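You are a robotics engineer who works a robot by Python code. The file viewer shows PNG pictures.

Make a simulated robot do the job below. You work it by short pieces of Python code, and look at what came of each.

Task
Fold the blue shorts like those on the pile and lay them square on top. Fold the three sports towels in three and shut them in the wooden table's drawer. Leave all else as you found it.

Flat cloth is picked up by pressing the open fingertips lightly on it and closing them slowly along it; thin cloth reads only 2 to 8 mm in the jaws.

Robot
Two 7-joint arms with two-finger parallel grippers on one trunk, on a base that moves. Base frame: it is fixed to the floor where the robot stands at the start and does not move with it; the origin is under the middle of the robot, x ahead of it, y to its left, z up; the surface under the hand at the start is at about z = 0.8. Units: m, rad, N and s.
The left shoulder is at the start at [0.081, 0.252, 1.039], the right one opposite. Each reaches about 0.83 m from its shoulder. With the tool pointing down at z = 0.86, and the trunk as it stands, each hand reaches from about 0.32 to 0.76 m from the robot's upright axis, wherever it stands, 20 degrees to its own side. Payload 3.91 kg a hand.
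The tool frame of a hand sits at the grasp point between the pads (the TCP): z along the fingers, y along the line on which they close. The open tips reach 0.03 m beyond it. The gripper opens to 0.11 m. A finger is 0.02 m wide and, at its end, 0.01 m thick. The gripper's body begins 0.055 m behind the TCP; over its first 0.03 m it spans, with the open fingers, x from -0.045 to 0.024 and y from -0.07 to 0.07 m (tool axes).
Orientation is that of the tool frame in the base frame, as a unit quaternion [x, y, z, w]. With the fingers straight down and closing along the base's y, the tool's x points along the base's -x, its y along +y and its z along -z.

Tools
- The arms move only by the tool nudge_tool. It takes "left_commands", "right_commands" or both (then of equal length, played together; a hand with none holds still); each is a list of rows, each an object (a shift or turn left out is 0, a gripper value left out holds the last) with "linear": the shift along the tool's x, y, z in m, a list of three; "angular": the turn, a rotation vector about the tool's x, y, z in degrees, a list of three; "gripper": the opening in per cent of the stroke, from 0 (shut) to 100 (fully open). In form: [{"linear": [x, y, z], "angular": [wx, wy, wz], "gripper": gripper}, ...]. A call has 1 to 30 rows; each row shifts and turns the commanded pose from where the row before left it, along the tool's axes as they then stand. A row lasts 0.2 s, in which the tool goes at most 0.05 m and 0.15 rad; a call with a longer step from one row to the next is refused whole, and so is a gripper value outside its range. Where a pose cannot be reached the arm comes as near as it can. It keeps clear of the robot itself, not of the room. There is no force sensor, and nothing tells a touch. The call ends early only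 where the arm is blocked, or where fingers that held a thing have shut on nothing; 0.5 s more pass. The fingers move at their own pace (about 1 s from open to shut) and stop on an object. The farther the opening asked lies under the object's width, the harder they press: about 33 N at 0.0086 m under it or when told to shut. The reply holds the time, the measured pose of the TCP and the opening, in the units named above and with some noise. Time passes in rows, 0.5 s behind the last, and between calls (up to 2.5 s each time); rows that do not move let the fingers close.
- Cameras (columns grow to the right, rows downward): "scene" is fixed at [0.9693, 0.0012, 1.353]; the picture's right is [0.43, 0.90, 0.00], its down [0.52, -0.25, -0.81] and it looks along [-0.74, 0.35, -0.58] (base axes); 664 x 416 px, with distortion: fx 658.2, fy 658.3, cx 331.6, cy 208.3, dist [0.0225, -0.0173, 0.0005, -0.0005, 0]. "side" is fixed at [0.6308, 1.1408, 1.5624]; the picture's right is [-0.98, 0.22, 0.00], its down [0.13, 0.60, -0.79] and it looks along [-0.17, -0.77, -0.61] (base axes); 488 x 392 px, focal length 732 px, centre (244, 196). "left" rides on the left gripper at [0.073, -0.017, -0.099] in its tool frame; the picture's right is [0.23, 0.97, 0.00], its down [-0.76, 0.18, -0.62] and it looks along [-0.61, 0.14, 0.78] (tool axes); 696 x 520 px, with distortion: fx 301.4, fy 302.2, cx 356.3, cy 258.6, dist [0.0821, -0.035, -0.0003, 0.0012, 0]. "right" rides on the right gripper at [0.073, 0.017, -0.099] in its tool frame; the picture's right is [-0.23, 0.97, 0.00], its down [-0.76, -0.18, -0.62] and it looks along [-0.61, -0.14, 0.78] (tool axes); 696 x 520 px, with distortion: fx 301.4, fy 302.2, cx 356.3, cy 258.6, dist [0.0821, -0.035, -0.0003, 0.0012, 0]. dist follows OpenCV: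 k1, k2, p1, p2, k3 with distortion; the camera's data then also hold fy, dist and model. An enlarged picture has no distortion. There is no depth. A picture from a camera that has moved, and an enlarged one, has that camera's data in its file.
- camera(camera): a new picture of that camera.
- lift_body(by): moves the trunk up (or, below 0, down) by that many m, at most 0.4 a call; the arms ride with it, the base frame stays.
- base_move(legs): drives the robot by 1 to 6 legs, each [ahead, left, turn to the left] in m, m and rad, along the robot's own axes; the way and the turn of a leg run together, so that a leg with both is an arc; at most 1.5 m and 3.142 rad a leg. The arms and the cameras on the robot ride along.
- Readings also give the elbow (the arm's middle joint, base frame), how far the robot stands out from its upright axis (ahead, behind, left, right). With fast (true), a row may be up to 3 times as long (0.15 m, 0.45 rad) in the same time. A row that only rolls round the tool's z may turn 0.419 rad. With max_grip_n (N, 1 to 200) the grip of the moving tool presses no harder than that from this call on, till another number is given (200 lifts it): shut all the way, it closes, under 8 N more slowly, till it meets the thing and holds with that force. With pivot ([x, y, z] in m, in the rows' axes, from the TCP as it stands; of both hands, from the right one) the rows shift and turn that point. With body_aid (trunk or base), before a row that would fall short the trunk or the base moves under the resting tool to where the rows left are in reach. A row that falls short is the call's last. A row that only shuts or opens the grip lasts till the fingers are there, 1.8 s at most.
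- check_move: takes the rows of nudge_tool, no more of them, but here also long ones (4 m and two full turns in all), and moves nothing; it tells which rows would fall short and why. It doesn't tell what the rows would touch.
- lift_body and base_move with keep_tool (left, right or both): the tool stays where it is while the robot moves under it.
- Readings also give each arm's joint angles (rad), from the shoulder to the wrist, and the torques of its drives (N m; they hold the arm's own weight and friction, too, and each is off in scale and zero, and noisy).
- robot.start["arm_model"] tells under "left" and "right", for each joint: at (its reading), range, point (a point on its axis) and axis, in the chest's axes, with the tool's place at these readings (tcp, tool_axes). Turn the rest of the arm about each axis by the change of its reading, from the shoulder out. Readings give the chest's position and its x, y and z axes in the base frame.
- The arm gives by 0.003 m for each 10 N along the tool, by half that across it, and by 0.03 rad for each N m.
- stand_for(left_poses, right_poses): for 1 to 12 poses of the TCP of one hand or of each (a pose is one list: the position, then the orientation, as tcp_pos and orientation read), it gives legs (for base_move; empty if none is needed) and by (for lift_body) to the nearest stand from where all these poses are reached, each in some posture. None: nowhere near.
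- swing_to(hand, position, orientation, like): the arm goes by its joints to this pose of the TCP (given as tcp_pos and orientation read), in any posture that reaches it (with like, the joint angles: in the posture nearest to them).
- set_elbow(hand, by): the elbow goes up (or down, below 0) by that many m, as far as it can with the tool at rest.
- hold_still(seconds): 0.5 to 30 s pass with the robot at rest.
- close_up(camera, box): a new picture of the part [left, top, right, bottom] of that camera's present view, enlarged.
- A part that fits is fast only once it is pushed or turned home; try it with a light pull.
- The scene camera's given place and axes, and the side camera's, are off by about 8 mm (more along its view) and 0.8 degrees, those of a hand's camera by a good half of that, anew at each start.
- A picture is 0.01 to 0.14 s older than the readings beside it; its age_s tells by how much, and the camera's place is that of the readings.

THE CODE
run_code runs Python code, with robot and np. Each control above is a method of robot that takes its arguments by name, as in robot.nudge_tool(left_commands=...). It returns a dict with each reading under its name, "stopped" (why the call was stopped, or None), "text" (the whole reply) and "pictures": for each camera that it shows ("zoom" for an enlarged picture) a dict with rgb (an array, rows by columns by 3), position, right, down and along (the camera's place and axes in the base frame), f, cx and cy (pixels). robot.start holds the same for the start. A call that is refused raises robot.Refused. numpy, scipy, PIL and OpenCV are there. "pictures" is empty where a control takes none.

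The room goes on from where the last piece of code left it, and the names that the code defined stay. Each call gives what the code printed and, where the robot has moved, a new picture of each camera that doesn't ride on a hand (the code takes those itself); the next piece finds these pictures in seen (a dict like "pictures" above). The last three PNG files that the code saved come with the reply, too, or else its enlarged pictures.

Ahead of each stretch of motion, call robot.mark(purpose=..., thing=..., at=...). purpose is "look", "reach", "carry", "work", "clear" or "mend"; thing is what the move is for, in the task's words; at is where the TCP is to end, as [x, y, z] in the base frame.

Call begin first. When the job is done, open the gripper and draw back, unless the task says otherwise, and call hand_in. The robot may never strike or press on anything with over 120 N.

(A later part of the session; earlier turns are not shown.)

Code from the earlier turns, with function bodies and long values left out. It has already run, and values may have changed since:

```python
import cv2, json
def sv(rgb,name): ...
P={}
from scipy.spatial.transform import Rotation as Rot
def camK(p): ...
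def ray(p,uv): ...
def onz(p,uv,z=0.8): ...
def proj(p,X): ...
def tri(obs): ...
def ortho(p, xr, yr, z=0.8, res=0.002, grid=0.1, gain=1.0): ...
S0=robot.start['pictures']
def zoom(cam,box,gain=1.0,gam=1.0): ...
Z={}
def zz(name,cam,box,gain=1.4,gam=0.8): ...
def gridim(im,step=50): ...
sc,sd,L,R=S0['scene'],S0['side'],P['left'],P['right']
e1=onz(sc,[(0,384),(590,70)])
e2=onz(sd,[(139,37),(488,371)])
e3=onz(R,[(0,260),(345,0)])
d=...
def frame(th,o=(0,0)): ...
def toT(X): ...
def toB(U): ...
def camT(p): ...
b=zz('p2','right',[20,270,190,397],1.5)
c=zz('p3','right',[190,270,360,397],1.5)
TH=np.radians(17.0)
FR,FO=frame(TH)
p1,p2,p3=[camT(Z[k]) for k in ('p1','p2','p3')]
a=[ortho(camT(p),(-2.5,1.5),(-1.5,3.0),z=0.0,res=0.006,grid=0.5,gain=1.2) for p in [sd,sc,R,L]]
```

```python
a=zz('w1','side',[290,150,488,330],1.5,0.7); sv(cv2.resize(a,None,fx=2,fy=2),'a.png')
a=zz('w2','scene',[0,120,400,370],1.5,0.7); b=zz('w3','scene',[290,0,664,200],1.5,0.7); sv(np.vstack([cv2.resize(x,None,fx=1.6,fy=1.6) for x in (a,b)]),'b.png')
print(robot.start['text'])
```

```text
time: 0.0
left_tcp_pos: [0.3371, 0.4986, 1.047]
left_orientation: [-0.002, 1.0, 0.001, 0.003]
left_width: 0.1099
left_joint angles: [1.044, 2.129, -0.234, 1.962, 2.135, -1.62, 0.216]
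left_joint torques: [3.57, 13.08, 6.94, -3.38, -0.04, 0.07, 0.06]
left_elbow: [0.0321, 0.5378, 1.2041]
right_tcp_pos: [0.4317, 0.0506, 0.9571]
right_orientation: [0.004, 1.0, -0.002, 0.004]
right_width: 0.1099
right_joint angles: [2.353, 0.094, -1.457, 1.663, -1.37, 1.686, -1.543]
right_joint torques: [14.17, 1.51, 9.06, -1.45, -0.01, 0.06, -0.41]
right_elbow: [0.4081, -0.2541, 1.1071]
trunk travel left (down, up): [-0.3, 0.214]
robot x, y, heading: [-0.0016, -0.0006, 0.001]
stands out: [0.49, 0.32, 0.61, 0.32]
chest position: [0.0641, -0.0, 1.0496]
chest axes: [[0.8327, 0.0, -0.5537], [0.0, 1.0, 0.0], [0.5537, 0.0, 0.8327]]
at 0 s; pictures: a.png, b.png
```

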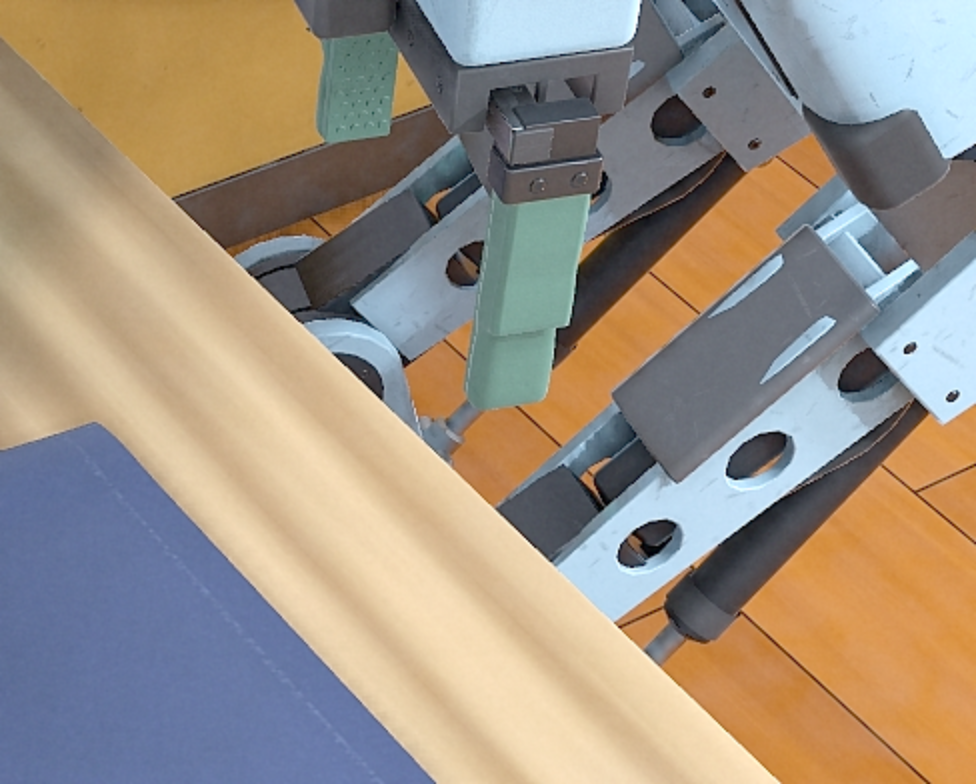

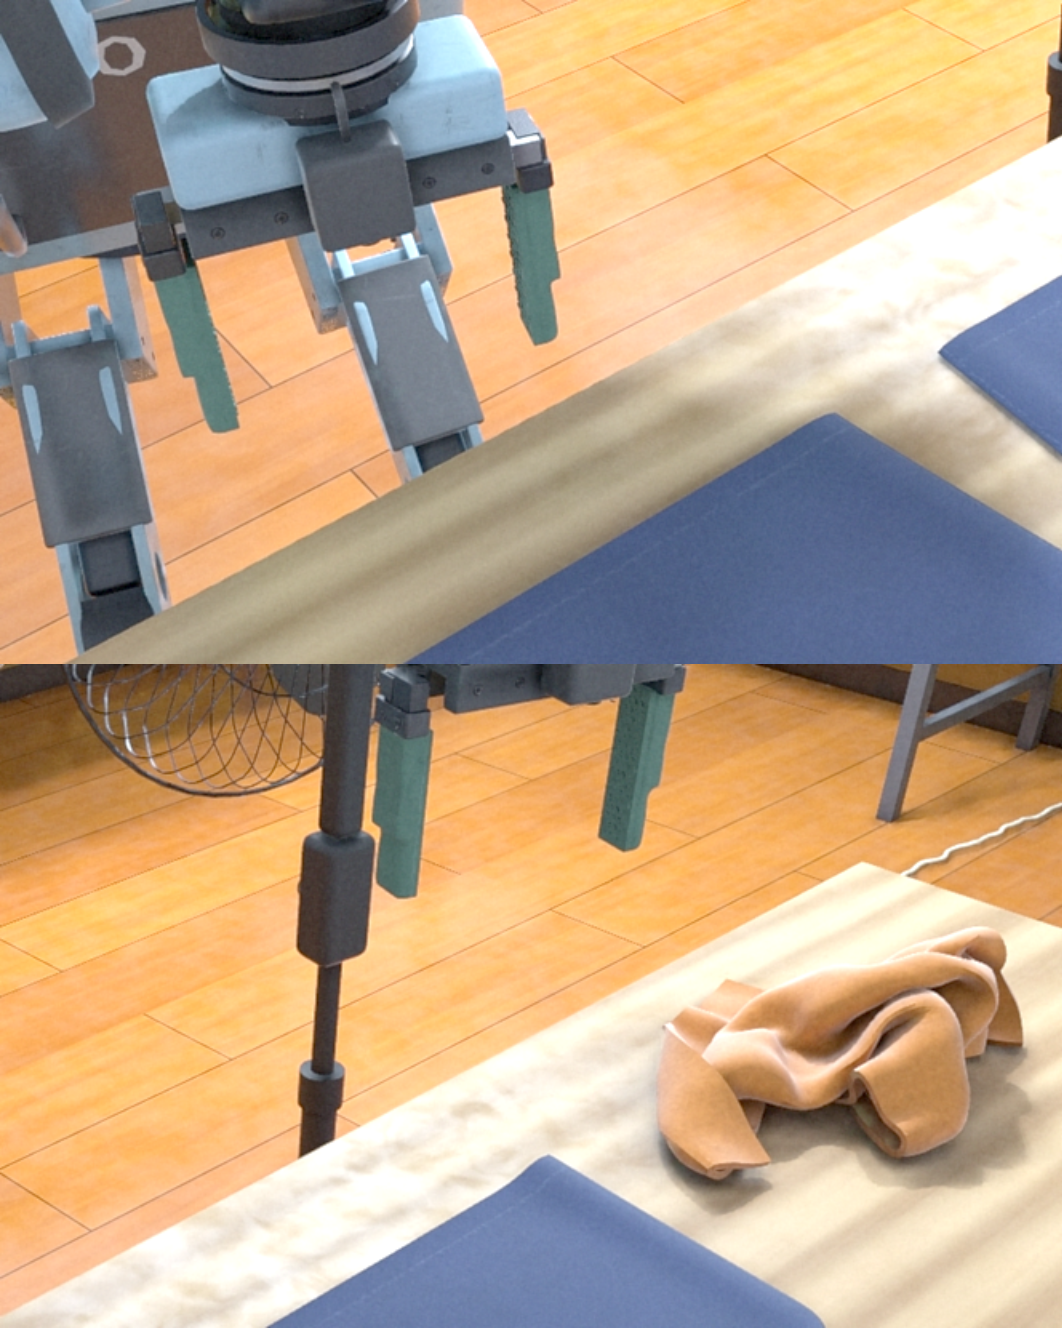

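```python
w1,w2=Z['w1'],Z['w2']
for a,b in [((340,281),(805,225)),((427,256),(875,303)),((482,420),(675,482)),((394,449),(613,395))]:
    X,e=tri([(w2,np.array(a)/1.6),(w1,np.array(b)/2)]); print(X.round(3),np.round(e,3))
# right knee on plane y=-0.05, left belly etc
def ony(p,uv,y):
    c,v=ray(p,uv); t=(y-c[1])/v[0,1]; return c+t*v[0]
print('right knee',ony(w1,(350/2,385/2),-0.05), 'belly',ony(w1,(720/2,0),0.0),ony(w1,(805/2,105/2),0.05),ony(w1,(805/2,105/2),0.1))
print('far corner',onz(camT(L),(674,392),0.8))
AM=robot.start['arm_model']
def fk(side,q,full=False):
    m=AM[side]; Rr=np.eye(3); t=np.zeros(3); pts=[];axs=[]
    for i in range(7):
        p0=np.array(m['point'][i]);a0=np.array(m['axis'][i]);a0=a0/np.linalg.norm(a0)
        pts.append(Rr@p0+t);axs.append(Rr@a0)
        Ri=Rot.from_rotvec(a0*(q[i]-m['at'][i])).as_matrix()
        t=t+Rr@(p0-Ri@p0); Rr=Rr@Ri
    pos=Rr@np.array(m['tcp'])+t; Rt=Rr@np.array(m['tool_axes']).T
    return (pos,Rt,np.array(pts),np.array(axs)) if full else (pos,Rt)
st=robot.start
def chest(s): return np.array(s['chest position']),np.array(s['chest axes']).T
cp,cR=chest(st)
for sde in ('left','right'):
    pos,Rt,pts,ax=fk(sde,st[sde+'_joint angles'],True); print(cR@pos+cp,(cR@Rt).round(2)); print((pts@cR.T+cp).round(3))
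def quat(Rm): return Rot.from_matrix(Rm).as_quat()
D0=np.diag([-1.,1,-1])
def toolR(yaw=0,pitch=0,roll=0):
    # in table frame: fingers down; pitch>0 tilts the fingers to point ahead (after yaw); roll>0 tilts them to point left
    return Rot.from_euler('z',yaw,degrees=True).as_matrix()@Rot.from_euler('y',-pitch,degrees=True).as_matrix()@Rot.from_euler('x',roll,degrees=True).as_matrix()@D0
def poseB(U,Rm): return list(map(float,np.r_[toB(U),quat(FR@Rm)]))
print(toolR(0,30,0)[:,2],toolR(0,0,30)[:,2])
r=robot.stand_for(right_poses=[poseB([0.9,-0.04,0.83],toolR(0,30)),poseB([0.9,0.35,0.83],toolR(0,30))],left_poses=[poseB([0.48,-0.15,0.83],toolR(0,0)),poseB([0.48,0.45,0.83],toolR(0,0))]); print(r['text'])
```

```text
[-0.04   0.079  0.639] [0.003 0.003]
[-0.046  0.139  0.638] [0.002 0.002]
[0.039 0.144 0.551] [0.004 0.004]
[0.045 0.083 0.554] [0.004 0.004]
right knee [ 0.1270491  -0.05        0.45878789] belly [-0.01774924  0.          0.71497422] [-0.04332312  0.05        0.68476855] [-0.01242272  0.1         0.72499735]
far corner [1.0763008  1.01375568 0.8       ]
[0.33681509 0.49863697 1.04655765] [[-1. -0.  0.]
 [-0.  1.  0.]
 [-0.  0. -1.]]
[[0.081 0.182 1.039]
 [0.081 0.252 1.039]
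 [0.057 0.337 1.086]
 [0.032 0.538 1.204]
 [0.132 0.542 1.226]
 [0.336 0.498 1.237]
 [0.336 0.498 1.181]]
[0.43203871 0.0509291  0.9570093 ] [[-1.    0.01  0.01]
 [ 0.01  1.   -0.  ]
 [-0.01 -0.   -1.  ]]
[[ 0.081 -0.182  1.039]
 [ 0.081 -0.252  1.039]
 [ 0.178 -0.261  1.058]
 [ 0.408 -0.254  1.107]
 [ 0.435 -0.156  1.124]
 [ 0.431  0.052  1.147]
 [ 0.431  0.051  1.092]]
[ 0.5        0.        -0.8660254] [ 0.         0.5       -0.8660254]
legs: None
by: None
at 0 s; pictures: scene, side
```

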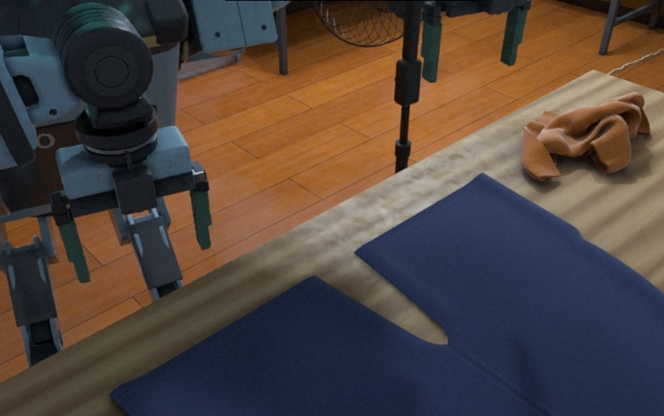

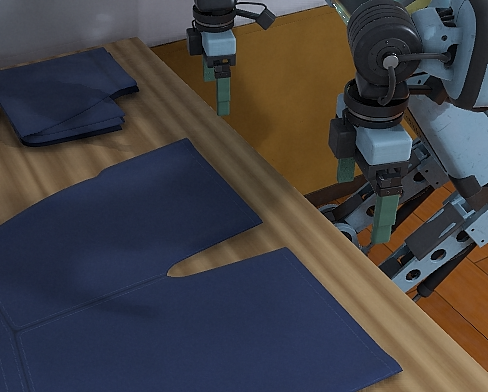

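```python
def standT(r):
    if r.get('legs') is None: return None
    s=robot_state['robot x, y, heading']; x,y,h=s
    for a,l,t in r['legs']:
        if abs(t)<1e-6: dx,dy=a,l
        else:
            dx=(a*np.sin(t)-l*(1-np.cos(t)))/t; dy=(a*(1-np.cos(t))+l*np.sin(t))/t
        x+=dx*np.cos(h)-dy*np.sin(h); y+=dx*np.sin(h)+dy*np.cos(h); h+=t
    return toT([x,y,0])[:2].round(3),round(float(np.degrees(h-TH)),1),r['by'],r['legs']
robot_state=st
for u in (0.8,0.88,0.95,1.0,1.05):
    r=robot.stand_for(right_poses=[poseB([u,0.0,0.83],toolR(0,0))],left_poses=[poseB([u,0.3,0.83],toolR(0,0))]); print(u,standT(r))
for u in (0.9,0.95,1.0,1.05):
    r=robot.stand_for(right_poses=[poseB([u,0.0,0.83],toolR(0,30))],left_poses=[poseB([u,0.3,0.83],toolR(0,30))]); print(u,30,standT(r))
```

```text
0.8 (array([0.257, 0.078]), -1.9, 0.0, [[0.225, 0.15, 0.0], [0.0, 0.0, 0.262]])
0.88 (array([0.279, 0.15 ]), -1.9, 0.0, [[0.225, 0.225, 0.0], [0.0, 0.0, 0.262]])
0.95 (array([0.279, 0.15 ]), -1.9, 0.0, [[0.225, 0.225, 0.0], [0.0, 0.0, 0.262]])
1.0 None
1.05 None
0.9 30 (array([0.257, 0.078]), -1.9, 0.0, [[0.225, 0.15, 0.0], [0.0, 0.0, 0.262]])
0.95 30 (array([0.279, 0.15 ]), -1.9, 0.0, [[0.225, 0.225, 0.0], [0.0, 0.0, 0.262]])
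1.0 30 (array([0.279, 0.15 ]), -1.9, 0.0, [[0.225, 0.225, 0.0], [0.0, 0.0, 0.262]])
1.05 30 None
at 0 s; pictures: scene, side
```

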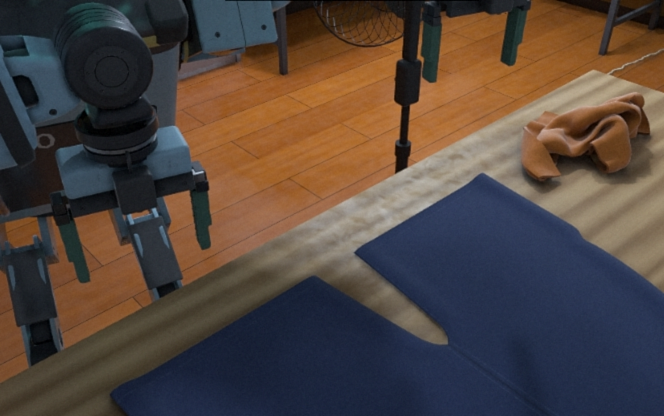

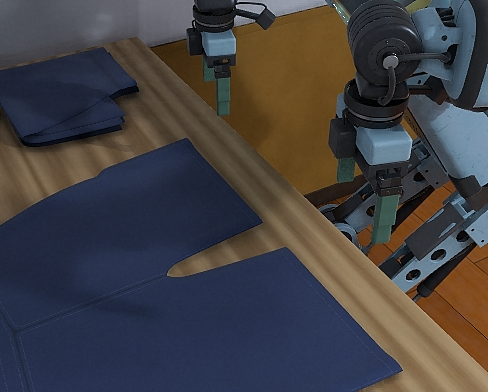

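```python
print('baseboard foot',onz(camT(Z['w1']),[(225/2,248/2),(410/2,180/2)],0.0).round(3), onz(camT(R),[(178,126),(70,0)],0.0).round(3))
from scipy.spatial.transform import Slerp
ST=dict(robot.start)
def upd(r):
    for k,v in r.items():
        if k not in('pictures','text'): ST[k]=v
    return r
def cur(side):
    return toT(ST[side+'_tcp_pos']), FR.T@Rot.from_quat(ST[side+'_orientation']).as_matrix()
def baseT():
    x,y,h=ST['robot x, y, heading']; p=toT([x,y,0]); return np.array([p[0],p[1],np.degrees(h-TH)])
def rows_from(poses,start,grips=None):
    p,Rm=start; out=[]
    for i,(q,Rq) in enumerate(poses):
        row={'linear':[float(x) for x in Rm.T@(np.array(q)-p)],'angular':[float(x) for x in Rot.from_matrix(Rm.T@Rq).as_rotvec(degrees=True)]}
        if grips is not None and grips[i] is not None: row['gripper']=float(np.clip(grips[i],0,100))
        out.append(row); p,Rm=np.array(q,float),Rq
    return out
def Rz(d): return Rot.from_euler('z',d,degrees=True).as_matrix()
def virt(pose,stance):
    # the pose, seen from a stance (u,v,heading), moved to the present stance
    b=baseT(); Rr=Rz(b[2]-stance[2])
    return Rr@(np.array(pose[0],float)-[stance[0],stance[1],0])+[b[0],b[1],0], Rr@pose[1]
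def chk(Lp=None,Rp=None,stance=None,show=True):
    kw={}
    for side,ps in (('left',Lp),('right',Rp)):
        if ps is None: continue
        if stance is not None:
            sts=stance if isinstance(stance[0],(list,tuple,np.ndarray)) else [stance]*len(ps)
            ps=[virt(p,s) for p,s in zip(ps,sts)]
        kw[side+'_commands']=rows_from(ps,cur(side))
    r=robot.check_move(**kw)
    if show: print(r['text'])
    return r
for s1,s2 in [((0.17,-0.12,10),(0.17,0.18,10)),((0.17,-0.15,20),(0.17,0.15,20)),((0.15,-0.08,0),(0.15,0.22,0))]:
    Lp=[([0.50,-0.12,0.92],toolR(0,-15)),([0.50,-0.12,0.83],toolR(0,-15)),([0.50,-0.0,1.02],toolR(0,-15)),([0.50,0.30,1.02],toolR(0,-15)),([0.50,0.43,0.85],toolR(0,-15,-35))]
    Rp=[([0.87,-0.02,0.92],toolR(0,25)),([0.87,-0.02,0.83],toolR(0,25)),([0.87,0.01,0.93],toolR(0,30)),([0.87,0.31,0.93],toolR(0,30)),([0.87,0.33,0.85],toolR(0,30,-15))]
    print(s1); r=chk(Lp,Rp,[s1]*3+[s2]*2)
print(r.keys())
```

```text
baseboard foot [[-0.249 -0.68   0.   ]
 [-0.429 -0.679  0.   ]] [[ 0.326 -0.694  0.   ]
 [-0.024 -0.68   0.   ]]
(0.17, -0.12, 10)
left hand would fall short: row 1, 2, 3, 4, 5 (row 1: joint 2 at its end (1 is at the shoulder); short by 0.168 m and 0.105 rad; another posture of the arm reaches the last pose; with body_aid the robot looks for a place from which the rows are in reach)
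right hand would fall short: row 5 (row 5: the arm would meet the robot's body; short by 0.033 m and 0.105 rad; no clear posture reaches the last pose from here; it does with the base 0.1 m ahead and 0.0 to the left; it does with the tool turned by [0.454, -0.07, 0.262] rad about the base axes; with body_aid the robot looks for a place from which the rows are in reach)
(0.17, -0.15, 20)
left hand would fall short: row 1, 2, 3, 4, 5 (row 1: joint 2 at its end (1 is at the shoulder); short by 0.2 m and 0.14 rad; another posture of the arm reaches the last pose; with body_aid the robot looks for a place from which the rows are in reach)
(0.15, -0.08, 0)
left hand would fall short: row 1, 2, 3, 4 (row 1: joint 2 at its end (1 is at the shoulder); short by 0.146 m and 0.07 rad; another posture of the arm reaches the last pose; with body_aid the robot looks for a place from which the rows are in reach)
right hand would fall short: row 1, 2, 3, 4, 5 (row 1: the arm would meet the robot's body; short by 0.02 m and 0.035 rad; no clear posture reaches the last pose from here; it does with the base 0.071 m ahead and 0.071 to the left; with body_aid the robot looks for a place from which the rows are in reach)
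dict_keys(['stopped', 'text', 'left hand would fall short', 'right hand would fall short', 'pictures'])
at 0 s; pictures: scene, side
```

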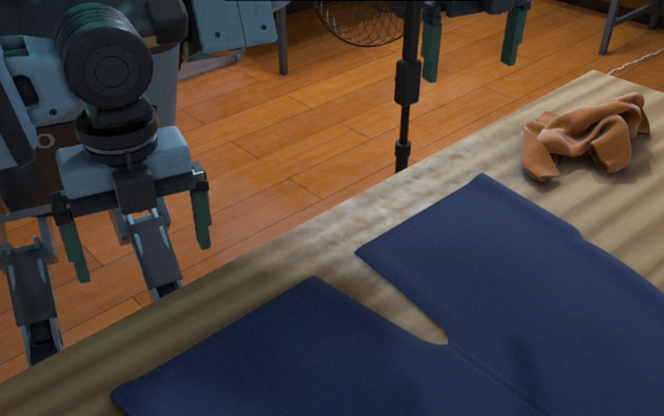

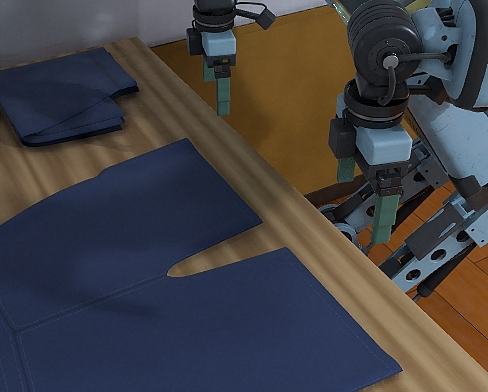

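```python
RNG=np.array(AM['left']['range'])
def chestT(stance=None,cz=None):
    cp,cR=chest(ST); cp=toT(cp); cR=FR.T@cR
    if stance is not None:
        b=baseT(); Rr=Rz(stance[2]-b[2]); cp=Rr@(cp-[b[0],b[1],0])+[stance[0],stance[1],0]; cR=Rr@cR
    if cz is not None: cp=cp+[0,0,cz]
    return cp,cR
def rod(a,t):
    K=np.array([[0,-a[2],a[1]],[a[2],0,-a[0]],[-a[1],a[0],0]]); return np.eye(3)+np.sin(t)*K+(1-np.cos(t))*K@K
_M={s:(np.array(AM[s]['point']),np.array(AM[s]['axis'])/np.linalg.norm(AM[s]['axis'],axis=1)[:,None],np.array(AM[s]['at']),np.array(AM[s]['tcp']),Rot.from_matrix(np.array(AM[s]['tool_axes']).T).as_matrix()) for s in AM}
def fk(side,q,full=False):
    P0,A0,at,tcp,TA=_M[side]; Rr=np.eye(3); t=np.zeros(3); pts=np.zeros((7,3));axs=np.zeros((7,3))
    for i in range(7):
        pts[i]=Rr@P0[i]+t;axs[i]=Rr@A0[i]
        Ri=rod(A0[i],q[i]-at[i]); t=t+Rr@(P0[i]-Ri@P0[i]); Rr=Rr@Ri
    pos=Rr@tcp+t; Rt=Rr@TA
    return (pos,Rt,pts,axs) if full else (pos,Rt)
def ik(side,pose,q0,ch,it=60):
    cp,cR=ch; pt=cR.T@(np.array(pose[0])-cp); Rt=cR.T@pose[1]; q=np.array(q0,float)
    for _ in range(it):
        p,Rm,pts,ax=fk(side,q,True)
        e=np.r_[pt-p,0.3*cv2.Rodrigues(Rt@Rm.T)[0].ravel()]
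        if np.linalg.norm(e)<3e-4: break
        J=np.vstack([np.cross(ax,p-pts).T,0.3*ax.T])
        for k in range(2):
            dq=J.T@np.linalg.solve(J@J.T+1e-4*np.eye(6),e)
            bad=((q<=RNG[:,0]+0.031)&(dq<0))|((q>=RNG[:,1]-0.031)&(dq>0))
            if not bad.any(): break
            J[:,bad]=0
        dq*=min(1,0.4/np.abs(dq).max()); q=np.clip(q+dq,RNG[:,0]+0.03,RNG[:,1]-0.03)
    p,Rm,pts,ax=fk(side,q,True)
    return q,float(np.linalg.norm(e)),pts@cR.T+cp
def iks(side,pose,ch,n=40,seed=0):
    rs=np.random.RandomState(seed); out=[]
    for i in range(n):
        q,e,pts=ik(side,pose,rs.uniform(RNG[:,0],RNG[:,1])*0.8,ch)
        if e<1e-3: out.append((float(np.min(np.minimum(q-RNG[:,0],RNG[:,1]-q))),q,pts[3]))
    out.sort(key=lambda x:-x[0]); return out
np.set_printoptions(suppress=True,linewidth=160)
s1=(0.17,-0.15,20)
for side,pose in [('left',([0.50,-0.12,0.83],toolR(0,-15))),('left',([0.50,-0.12,0.83],toolR(0,0))),('right',([0.87,-0.02,0.83],toolR(0,25)))]:
    print(side)
    for m,q,el in iks(side,pose,chestT(s1),60)[:10]: print(round(m,2),q.round(2),el.round(2))
```

```text
left
code11:31: RuntimeWarning: divide by zero encountered in scalar divide
  dq*=min(1,0.4/np.abs(dq).max()); q=np.clip(q+dq,RNG[:,0]+0.03,RNG[:,1]-0.03)
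0.34 [ 2.15 -0.06 -1.64  1.76 -1.33  1.54 -1.68] [0.49 0.18 1.03]
0.31 [ 2.34 -0.09 -1.8   1.76  1.98 -1.34  1.39] [0.49 0.17 1.09]
0.3 [ 1.98 -0.06 -1.5   1.76  1.68 -1.71  1.49] [0.48 0.18 0.98]
0.2 [ 2.65 -0.2  -2.05  1.76 -0.82  1.04 -1.96] [0.46 0.13 1.18]
0.17 [ 1.86 -0.07 -1.4   1.76 -1.56  1.84 -1.65] [0.48 0.17 0.95]
0.17 [ 1.86 -0.07 -1.4   1.76  1.58 -1.84  1.5 ] [0.48 0.17 0.95]
0.08 [ 1.78 -0.09 -1.33  1.76  1.51 -1.93  1.49] [0.47 0.17 0.92]
0.08 [ 2.85 -0.32 -2.21  1.76 -0.49  0.89 -2.2 ] [0.44 0.08 1.22]
0.07 [ 1.77 -0.09 -1.32  1.76  1.5  -1.94  1.49] [0.47 0.16 0.92]
0.06 [ 1.77 -0.09 -1.31  1.76  1.5  -1.95  1.49] [0.47 0.16 0.92]
left
0.36 [ 2.12 -0.04 -1.6   1.94  1.52 -1.56  1.63] [0.49 0.19 1.02]
0.36 [ 2.2  -0.04 -1.66  1.94 -1.56  1.47 -1.51] [0.49 0.19 1.05]
0.31 [ 2.45 -0.09 -1.84  1.94  1.75 -1.2   1.6 ] [0.48 0.17 1.13]
0.23 [ 1.92 -0.05 -1.45  1.94  1.39 -1.78  1.6 ] [0.48 0.18 0.96]
0.22 [ 1.9  -0.05 -1.44  1.94 -1.76  1.79 -1.54] [0.48 0.18 0.96]
0.21 [ 1.89 -0.05 -1.43  1.94  1.37 -1.8   1.6 ] [0.48 0.18 0.96]
0.19 [ 2.76 -0.21 -2.05  1.94 -1.1   0.87 -1.67] [0.45 0.12 1.21]
0.13 [ 1.82 -0.06 -1.38  1.94  1.32 -1.88  1.58] [0.47 0.18 0.94]
0.08 [ 1.78 -0.07 -1.35  1.94 -1.86  1.92 -1.58] [0.47 0.17 0.92]
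0.07 [ 1.76 -0.07 -1.34  1.94  1.27 -1.94  1.56] [0.47 0.17 0.92]
right
0.64 [ 2.24  0.24 -1.85  1.15  1.32 -1.25  1.34] [ 0.66 -0.29  1.06]
0.61 [ 2.09  0.26 -1.57  1.15  1.1  -1.39  1.29] [ 0.66 -0.3   1.02]
0.42 [ 1.87  0.22 -1.15  1.15 -2.38  1.59 -2.  ] [ 0.65 -0.29  0.96]
0.37 [ 1.8   0.19 -1.03  1.15 -2.49  1.63 -2.06] [ 0.64 -0.28  0.94]
0.34 [ 1.76  0.16 -0.94  1.15  0.57 -1.66  1.04] [ 0.64 -0.28  0.93]
0.29 [ 1.69  0.1  -0.78  1.16  0.41 -1.71  0.95] [ 0.63 -0.26  0.91]
0.29 [ 1.68  0.09 -0.76  1.15  0.39 -1.72  0.94] [ 0.62 -0.26  0.91]
0.24 [ 1.55 -0.14 -0.33  1.15 -0.08 -1.76  0.65] [ 0.58 -0.21  0.87]
0.14 [ 1.7   0.1  -0.79  1.16 -2.72  1.71 -2.18] [ 0.63 -0.27  0.91]
0.14 [ 1.52 -0.26 -0.13  1.15 -0.31 -1.74  0.52] [ 0.56 -0.18  0.87]
at 0 s; pictures: none, as the robot has not moved
```

```python
MY=np.diag([1.,-1,1])
def mirror(pose,stance):
    Rr=Rz(stance[2]); o=np.array([stance[0],stance[1],0])
    p=Rr@MY@Rr.T@(np.array(pose[0],float)-o)+o
    return p, Rr@MY@Rr.T@pose[1]@MY
for s1,s2 in [((0.16,-0.15,20),(0.16,0.17,20)),((0.16,-0.15,15),(0.16,0.17,15)),((0.17,-0.18,25),(0.17,0.14,25))]:
    Lp=[([0.49,-0.12,0.92],toolR(0,0)),([0.49,-0.13,0.825],toolR(0,0)),([0.49,-0.02,1.03],toolR(0,0)),([0.49,0.30,1.03],toolR(0,0)),([0.49,0.43,0.85],toolR(0,0,-40))]
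    Rp=[([0.88,-0.02,0.92],toolR(0,25)),([0.88,-0.03,0.825],toolR(0,25)),([0.88,0.0,0.93],toolR(0,30)),([0.88,0.32,0.93],toolR(0,30)),([0.88,0.33,0.85],toolR(0,30,-15))]
    ss=[s1]*3+[s2]*2
    print(s1); r=chk(None,Rp,ss); r=chk(None,[mirror(p,s) for p,s in zip(Lp,ss)],ss)
    for side,ps,q in (('left',Lp,[2.2,-0.05,-1.65,1.9,1.6,-1.45,1.6]),('right',Rp,ST['right_joint angles'])):
        for p,s in zip(ps,ss):
            q,e,pts=ik(side,p,q,chestT(s)); print(side,q.round(2),round(e,4),pts[3].round(2),pts[5].round(2))
```

```text
(0.16, -0.15, 20)
every row is in reach
right hand would fall short: row 3, 4 (row 3: the arm would meet the robot's body; short by 0.015 m and 0.0 rad; another posture of the arm reaches the last pose; with body_aid the robot looks for a place from which the rows are in reach)
left [ 2.34 -0.03 -1.49  1.91  1.77 -1.58  1.61] 0.0002 [0.47 0.19 1.1 ] [ 0.49 -0.12  1.11]
left [ 2.21 -0.07 -1.68  1.91  1.58 -1.45  1.64] 0.0003 [0.48 0.18 1.05] [ 0.49 -0.13  1.01]
left [ 2.49  0.26 -1.32  1.96  2.   -1.75  1.43] 0.0001 [0.42 0.27 1.15] [ 0.49 -0.02  1.22]
left [ 2.49  0.26 -1.32  1.96  2.   -1.75  1.43] 0.0001 [0.42 0.59 1.15] [0.49 0.3  1.22]
left [ 1.79  0.97 -1.28  2.14  1.91 -1.19  0.7 ] 0.0002 [0.25 0.75 0.97] [0.49 0.55 1.  ]
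right [ 2.28  0.22 -1.62  1.03 -1.86  1.44 -1.97] 0.0 [ 0.65 -0.29  1.08] [ 0.8  -0.02  1.09]
right [ 2.14  0.26 -1.68  1.08 -1.94  1.3  -1.9 ] 0.0 [ 0.65 -0.3   1.03] [ 0.8  -0.03  1.  ]
right [ 2.29  0.18 -1.64  1.03 -1.92  1.41 -1.92] 0.0 [ 0.64 -0.27  1.08] [ 0.79 -0.    1.09]
right [ 2.29  0.18 -1.64  1.03 -1.92  1.41 -1.92] 0.0 [0.64 0.05 1.08] [0.79 0.32 1.09]
right [ 2.17 -0.08 -1.77  0.65 -1.98  1.47 -1.94] 0.0001 [0.61 0.13 1.04] [0.79 0.38 1.01]
(0.16, -0.15, 15)
right hand would fall short: row 5 (row 5: the arm would meet the robot's body; short by 0.019 m and 0.07 rad; the last pose is in reach with the trunk moved by -0.2 m; with body_aid the robot looks for a place from which the rows are in reach)
right hand would fall short: row 3, 4 (row 3: the arm would meet the robot's body; short by 0.028 m and 0.0 rad; another posture of the arm reaches the last pose; with body_aid the robot looks for a place from which the rows are in reach)
left [ 2.34  0.06 -1.49  1.99  1.77 -1.58  1.68] 0.0002 [0.49 0.19 1.1 ] [ 0.49 -0.12  1.11]
left [ 2.2   0.01 -1.68  1.99  1.57 -1.45  1.71] 0.0003 [0.5  0.18 1.05] [ 0.49 -0.13  1.01]
left [ 2.5   0.35 -1.32  2.03  2.03 -1.74  1.5 ] 0.0001 [0.44 0.28 1.15] [ 0.49 -0.02  1.22]
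left [ 2.5   0.35 -1.32  2.03  2.03 -1.74  1.5 ] 0.0001 [0.44 0.6  1.15] [0.49 0.3  1.22]
left [ 1.79  1.12 -1.29  2.22  1.92 -1.13  0.71] 0.0 [0.26 0.75 0.98] [0.49 0.55 1.  ]
right [ 2.27  0.04 -1.61  0.83 -1.85  1.4  -2.07] 0.0 [ 0.62 -0.27  1.07] [ 0.8  -0.02  1.09]
right [ 2.13  0.08 -1.67  0.89 -1.92  1.27 -1.99] 0.0 [ 0.63 -0.28  1.03] [ 0.8  -0.03  1.  ]
right [ 2.28  0.   -1.63  0.83 -1.91  1.37 -2.02] 0.0 [ 0.62 -0.26  1.08] [ 0.79 -0.    1.09]
right [ 2.28  0.   -1.63  0.83 -1.91  1.37 -2.02] 0.0 [0.62 0.06 1.08] [0.79 0.32 1.09]
right [ 2.13 -0.35 -1.76  0.25 -1.98  1.39 -2.14] 0.0483 [0.56 0.16 1.02] [0.78 0.38 1.01]
(0.17, -0.18, 25)
every row is in reach
right hand would fall short: row 3, 4 (row 3: the arm would meet the robot's body; short by 0.013 m and 0.0 rad; another posture of the arm reaches the last pose; with body_aid the robot looks for a place from which the rows are in reach)
left [ 2.34 -0.03 -1.49  1.94  1.77 -1.58  1.54] 0.0002 [0.45 0.19 1.1 ] [ 0.49 -0.12  1.11]
left [ 2.21 -0.07 -1.68  1.94  1.58 -1.45  1.57] 0.0003 [0.46 0.18 1.05] [ 0.49 -0.13  1.01]
left [ 2.49  0.26 -1.32  1.95  2.   -1.75  1.34] 0.0001 [0.39 0.27 1.15] [ 0.49 -0.02  1.22]
left [ 2.49  0.26 -1.32  1.95  2.   -1.75  1.34] 0.0001 [0.39 0.59 1.15] [0.49 0.3  1.22]
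left [ 1.81  0.91 -1.28  2.05  1.95 -1.25  0.6 ] 0.0001 [0.23 0.72 0.97] [0.49 0.55 1.  ]
right [ 2.29  0.31 -1.64  1.12 -1.86  1.46 -1.88] 0.0 [ 0.67 -0.3   1.08] [ 0.8  -0.02  1.09]
right [ 2.15  0.34 -1.7   1.17 -1.95  1.33 -1.8 ] 0.0003 [ 0.68 -0.31  1.03] [ 0.8  -0.03  1.  ]
right [ 2.31  0.26 -1.66  1.11 -1.93  1.45 -1.83] 0.0 [ 0.67 -0.29  1.08] [ 0.79 -0.    1.09]
right [ 2.31  0.26 -1.66  1.11 -1.93  1.45 -1.83] 0.0 [0.67 0.03 1.08] [0.79 0.32 1.09]
right [ 2.19  0.02 -1.78  0.77 -1.97  1.52 -1.84] 0.0 [0.64 0.11 1.04] [0.79 0.38 1.01]
at 0 s; pictures: scene, side
```

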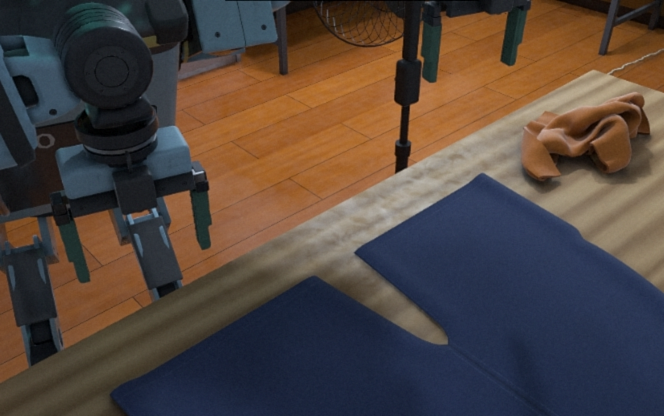

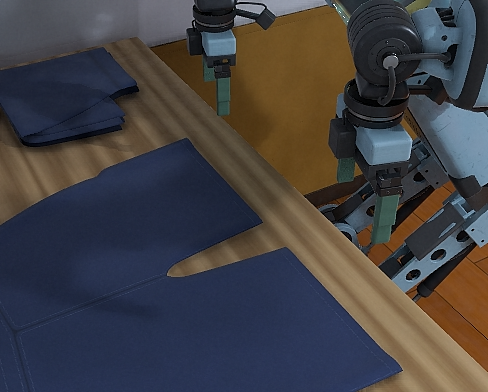

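```python
a=zz('f','scene',[300,0,440,88],1.3,0.8); sv(gridim(cv2.resize(a,None,fx=2,fy=2),100),'a.png')
```

```text
at 0 s; pictures: a.png
```

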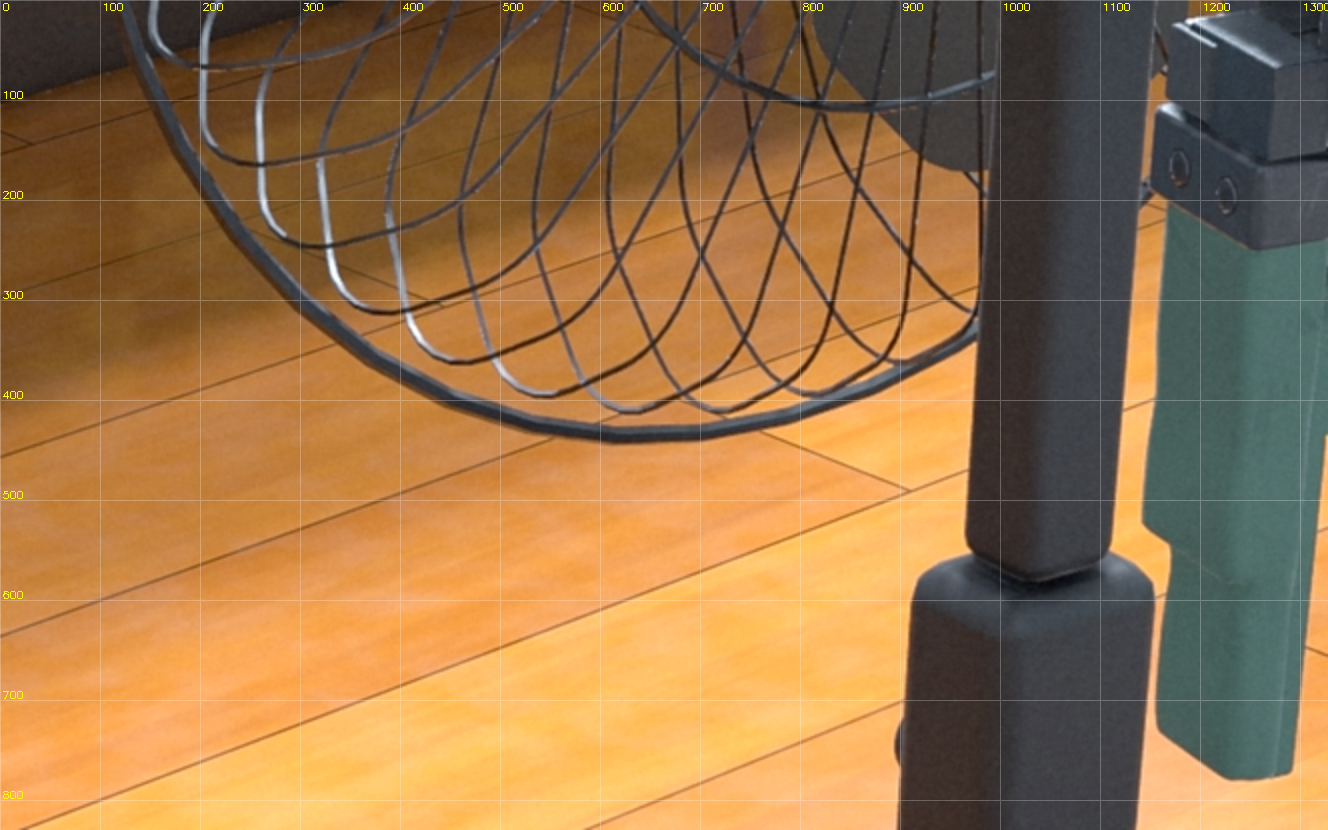

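```python
def mark(purpose,thing,U): robot.mark(purpose=purpose,thing=thing,at=[float(x) for x in toB(U)])
def leg_to(target,frm=None):
    b=baseT() if frm is None else np.array(frm,float)
    d=Rz(b[2]).T@np.array([target[0]-b[0],target[1]-b[1],0]); t=np.radians(target[2]-b[2])
    if abs(t)<1e-4: return [float(d[0]),float(d[1]),float(t)]
    M=np.array([[np.sin(t),-(1-np.cos(t))],[1-np.cos(t),np.sin(t)]])/t
    a=np.linalg.solve(M,d[:2]); return [float(a[0]),float(a[1]),float(t)]
def rep():
    for s in ('left','right'):
        p,Rm=cur(s); print(s,p.round(4),'z',Rm[:,2].round(2),'y',Rm[:,1].round(2),'w',ST[s+'_width'],'q',np.round(ST[s+'_joint angles'],2),'elb',toT(ST[s+'_elbow']).round(2))
    print('base',baseT().round(3),'chest',toT(ST['chest position']).round(3),'t',ST['time'],'stopped',ST['stopped'])
CMD={}
def drive(*targets,**kw):
    legs=[];frm=None
    for t in targets: legs.append(leg_to(t,frm)); frm=t
    r=upd(robot.base_move(legs=legs,**kw)); CMD.clear(); return r
from scipy.interpolate import PchipInterpolator
def spline(keys,ts):
    Pp=np.array([k[0] for k in keys],float); Rs=Rot.from_matrix(np.array([k[1] for k in keys]))
    fp=PchipInterpolator(ts,Pp) if len(keys)>2 else (lambda t: Pp[0]+np.outer((np.atleast_1d(t)-ts[0])/(ts[1]-ts[0]),Pp[1]-Pp[0]))
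    sl=Slerp(ts,Rs)
    return lambda t:(np.atleast_2d(fp(t)),sl(np.clip(t,ts[0],ts[-1])).as_matrix())
def plan(Lk=None,Rk=None,step=0.035,astep=0.12,n=None,ease=True):
    K={s:[CMD.get(s) or cur(s)]+[(np.array(k[0],float),k[1]) for k in ks] for s,ks in (('left',Lk),('right',Rk)) if ks is not None}
    m=len(next(iter(K.values()))); seg=np.zeros(m-1)
    for ks in K.values():
        assert len(ks)==m
        for i in range(m-1): seg[i]=max(seg[i],np.linalg.norm(ks[i+1][0]-ks[i][0])/step,Rot.from_matrix(ks[i][1].T@ks[i+1][1]).magnitude()/astep,1e-3)
    ts=np.r_[0,np.cumsum(seg)]; N=n or max(1,int(np.ceil(ts[-1])))
    while True:
        w=np.ones(N)
        if ease and N>=4: w[0]=0.6; w[-1]=0.45; w[-2]=0.85
        t=np.cumsum(w)/w.sum()*ts[-1]; out={};ok=True
        for s,ks in K.items():
            p,Rm=spline(ks,ts)(t); out[s]=list(zip(p,Rm))
            for r in rows_from(out[s],ks[0]):
                if np.linalg.norm(r['linear'])>0.049 or np.radians(np.linalg.norm(r['angular']))>0.147: ok=False
        if ok: return out,{s:K[s][0] for s in K}
        N+=1
def go(Lk=None,Rk=None,gl=None,gr=None,step=0.035,astep=0.12,n=None,check=True,ease=True,dry=False,**kw):
    out,starts=plan(Lk,Rk,step,astep,n,ease); N=len(next(iter(out.values()))); rows={}
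    for s in out:
        g=gl if s=='left' else gr
        if g is None: gs=None
        elif np.isscalar(g): gs=[g]+[None]*(N-1)
        else: gs=list(np.interp(np.arange(1,N+1)/N,np.linspace(0,1,len(g)),g))
        rows[s+'_commands']=rows_from(out[s],starts[s],gs)
    if check or dry:
        if N<=30: c=robot.check_move(**rows)
        else:
            idx=np.unique(np.linspace(0,N-1,30).round().astype(int)); c=robot.check_move(**{s+'_commands':rows_from([out[s][i] for i in idx],starts[s]) for s in out})
        if 'every row' not in c['text'] or dry:
            print('CHECK',N,c['text'])
            if dry: return c
            raise RuntimeError('not in reach')
    nch=int(np.ceil(N/30)); cuts=np.linspace(0,N,nch+1).round().astype(int)
    for a,b in zip(cuts[:-1],cuts[1:]):
        r=upd(robot.nudge_tool(**{k:v[a:b] for k,v in rows.items()},**kw))
        if r['stopped']: print('STOPPED',r['stopped']); CMD.clear(); return r
    for s in out:
        CMD[s]=out[s][-1]; p,Rm=cur(s); print(s,'err mm',((p-CMD[s][0])*1000).round(1),'deg',round(np.degrees(Rot.from_matrix(Rm.T@CMD[s][1]).magnitude()),2),'w',ST[s+'_width'],'N',N)
    return r
def pic(c):
    p=robot.camera(camera=c)['pictures'][c]; return camT(p)
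def br(im,gain=1.3,gam=0.8): return np.clip(255*(np.clip(np.asarray(im)*gain/255.,0,1))**gam,0,255).astype(np.uint8)
s1=(0.16,-0.15,20)
mark('reach','blue shorts',[0.88,-0.03,0.83])
r=drive(s1); rep()
r=go(None,[([0.76,0.0,0.99],toolR(0,15))]); rep()
pR=pic('right'); sv(br(pR['rgb']),'a.png'); sv(ortho(pR,(0.6,1.15),(-0.65,0.6),z=0.803,res=0.00125,grid=0.05,gain=1.4),'o.png')
```

```text
left [0.3116 0.4303 1.0468] z [ 0.01  0.   -1.  ] y [-0.34  0.94  0.  ] w 0.1099 q [ 1.04  2.13 -0.23  1.96  2.13 -1.62  0.22] elb [0.01 0.36 1.2 ]
right [0.5509 0.0399 0.9574] z [ 0.01 -0.   -1.  ] y [-0.33  0.94 -0.  ] w 0.1099 q [ 2.35  0.09 -1.46  1.66 -1.37  1.69 -1.54] elb [ 0.63 -0.25  1.11]
base [ 0.164 -0.153 19.612] chest [ 0.222 -0.131  1.05 ] t 2.2 stopped None
right err mm [ 1.1  0.1 -0.4] deg 0.2 w 0.1099 N 7
left [0.3127 0.4297 1.0469] z [ 0.  0. -1.] y [-0.34  0.94  0.  ] w 0.1099 q [ 1.04  2.13 -0.23  1.96  2.13 -1.62  0.22] elb [0.01 0.36 1.2 ]
right [0.7611 0.0001 0.9896] z [ 0.26  0.   -0.97] y [0. 1. 0.] w 0.1099 q [ 2.4   0.22 -1.54  1.28 -1.62  1.68 -1.74] elb [ 0.64 -0.3   1.12]
base [ 0.164 -0.153 19.612] chest [ 0.223 -0.132  1.05 ] t 4.1 stopped None
at 4 s; pictures: scene, side, a.png, o.png
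```

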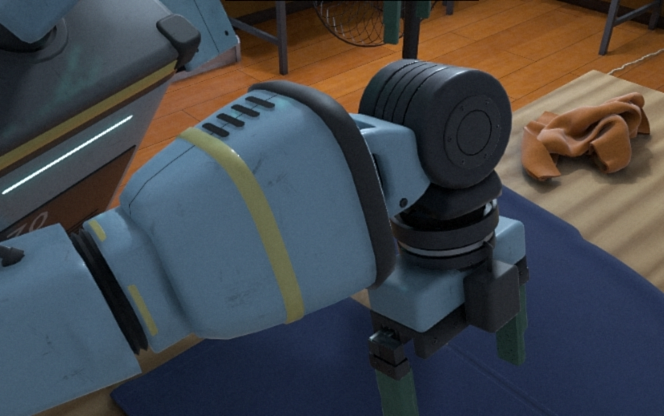

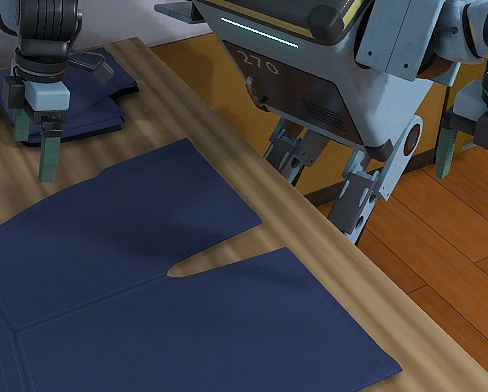

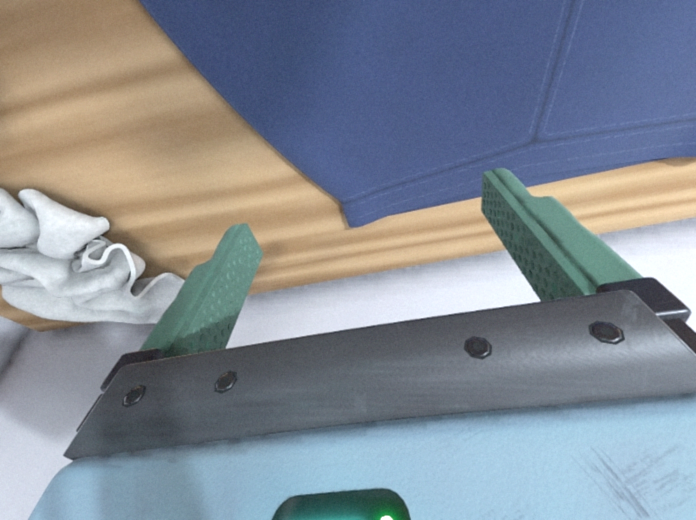

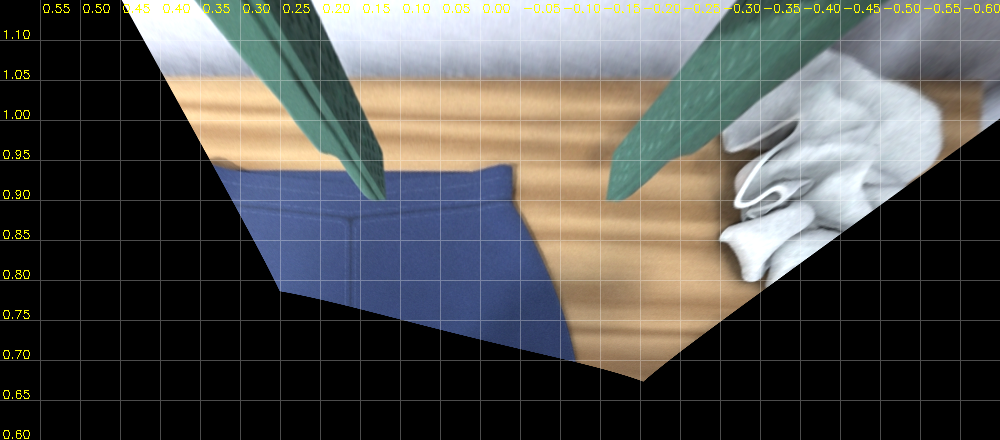

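```python
a=zz('x1','right',[0,160,240,340],1.0,1.0); b=zz('x2','right',[260,130,420,250],1.3,0.8)
sv(np.hstack([a,b]),'a.png')
o1=ortho(pR,(0.42,1.0),(-0.25,0.55),z=0.805,res=0.001,grid=0.05,gain=1.4)
o2=ortho(camT(sd),(0.42,1.0),(-0.25,0.55),z=0.805,res=0.001,grid=0.05,gain=1.8)
o3=ortho(camT(R),(0.42,1.0),(-0.25,0.55),z=0.805,res=0.001,grid=0.05,gain=1.4)
o4=ortho(camT(L),(0.42,1.0),(-0.25,0.55),z=0.805,res=0.001,grid=0.05,gain=1.4)
sv(np.vstack([np.hstack([o1,o2]),np.hstack([o3,o4])]),'o.png')
```

```text
at 4 s; pictures: a.png, o.png
```

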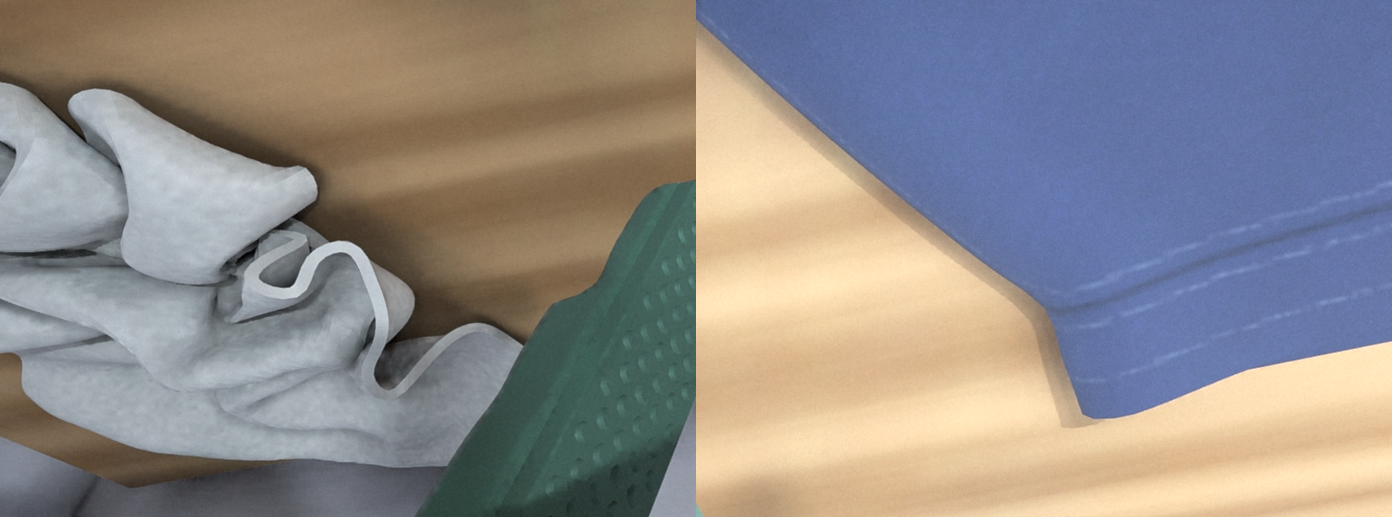

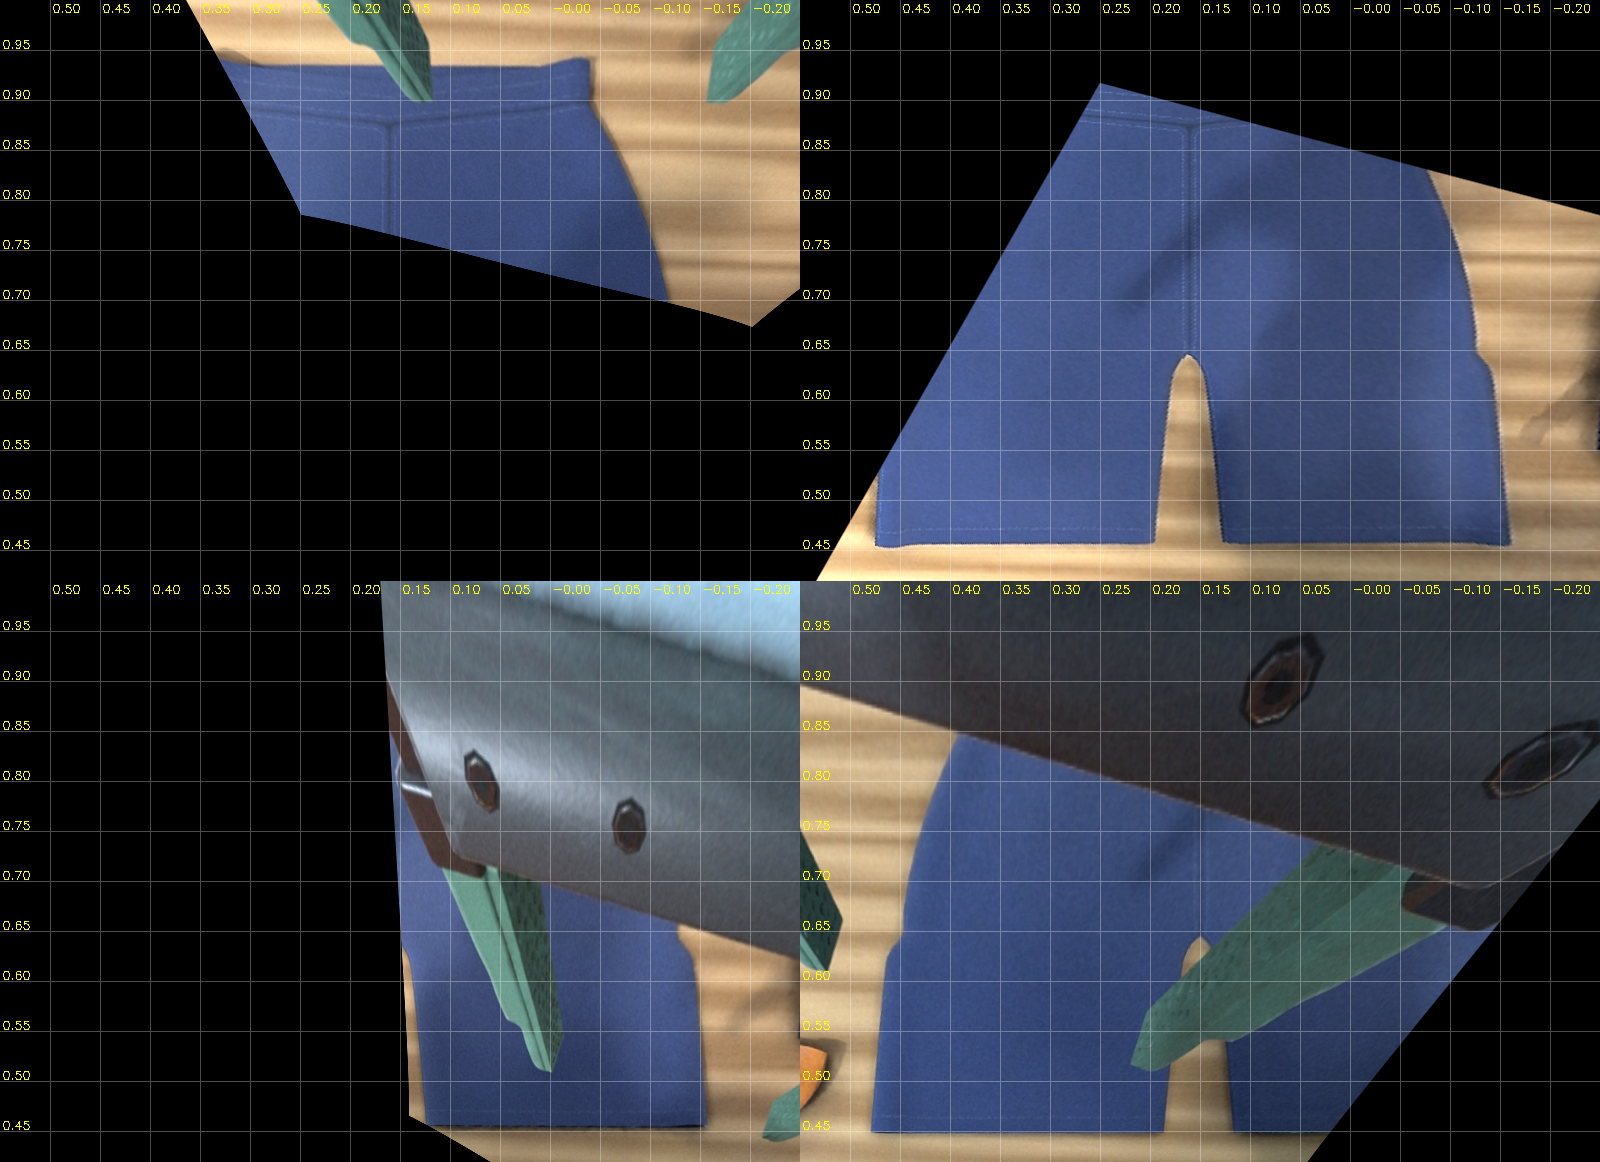

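```python
def tip(p,Rm):
    # TCP pose for a fingertip centre at p
    return (np.array(p,float)-0.03*Rm[:,2],Rm)
def low(Rm,w=0.0):
    # how far the lowest tip corner lies under the tip centre
    return 0.01*abs(Rm[2,0])+(w/2+0.01)*abs(Rm[2,1])
RR=toolR(0,22); RL=toolR(0,0)
gR=np.array([0.897,-0.042+0.015,0.8]); gL=np.array([0.487,-0.154+0.015,0.8])
c=go(None,[tip(gR+[0,0,0.05],RR),tip(gR+[0,0,0.003],RR)],dry=True)
mark('reach','blue shorts',tip(gR,RR)[0])
r=go(None,[tip(gR+[0,0,0.05],RR)],gr=45)
q,e,pts=ik('left',tip(gL+[0,0,0.07],RL),[2.25,-0.05,-1.65,1.9,1.6,-1.45,1.6],chestT()); print(q.round(2),e)
def swing(side,pose,like=None):
    pb=poseB(*pose); kw={} if like is None else {'like':[float(x) for x in like]}
    r=upd(robot.swing_to(hand=side,position=pb[:3],orientation=pb[3:],**kw)); CMD.pop(side,None); return r
mark('reach','blue shorts',tip(gL,RL)[0])
r=swing('left',tip(gL+[0,0,0.07],RL),q); rep()
pR=pic('right'); pL=pic('left'); sv(np.hstack([br(pL['rgb']),br(pR['rgb'])]),'a.png')
sv(np.hstack([ortho(pL,(0.4,0.65),(-0.3,0.0),z=0.805,res=0.0005,grid=0.025,gain=1.4),ortho(pR,(0.8,1.05),(-0.15,0.15),z=0.805,res=0.0005,grid=0.025,gain=1.4)]),'o.png')
```

```text
CHECK 7 every row is in reach
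right err mm [ 0.9 -0.  -0.9] deg 0.14 w 0.05 N 5
[ 2.33 -0.07 -1.54  1.91  1.74 -1.54  1.64] 2.8796951563564882e-05
left [ 0.4871 -0.1388  0.8996] z [ 0.  0. -1.] y [-0.  1.  0.] w 0.1099 q [ 2.31 -0.07 -1.52  1.91  1.72 -1.56  1.64] elb [0.48 0.17 1.09]
right [ 0.8866 -0.0274  0.8767] z [ 0.38 -0.   -0.93] y [ 0.  1. -0.] w 0.05 q [ 2.22  0.2  -1.65  0.96 -1.83  1.38 -2.01] elb [ 0.65 -0.29  1.06]
base [ 0.164 -0.153 19.612] chest [ 0.223 -0.132  1.049] t 11.0 stopped None
at 11 s; pictures: scene, side, a.png, o.png
```

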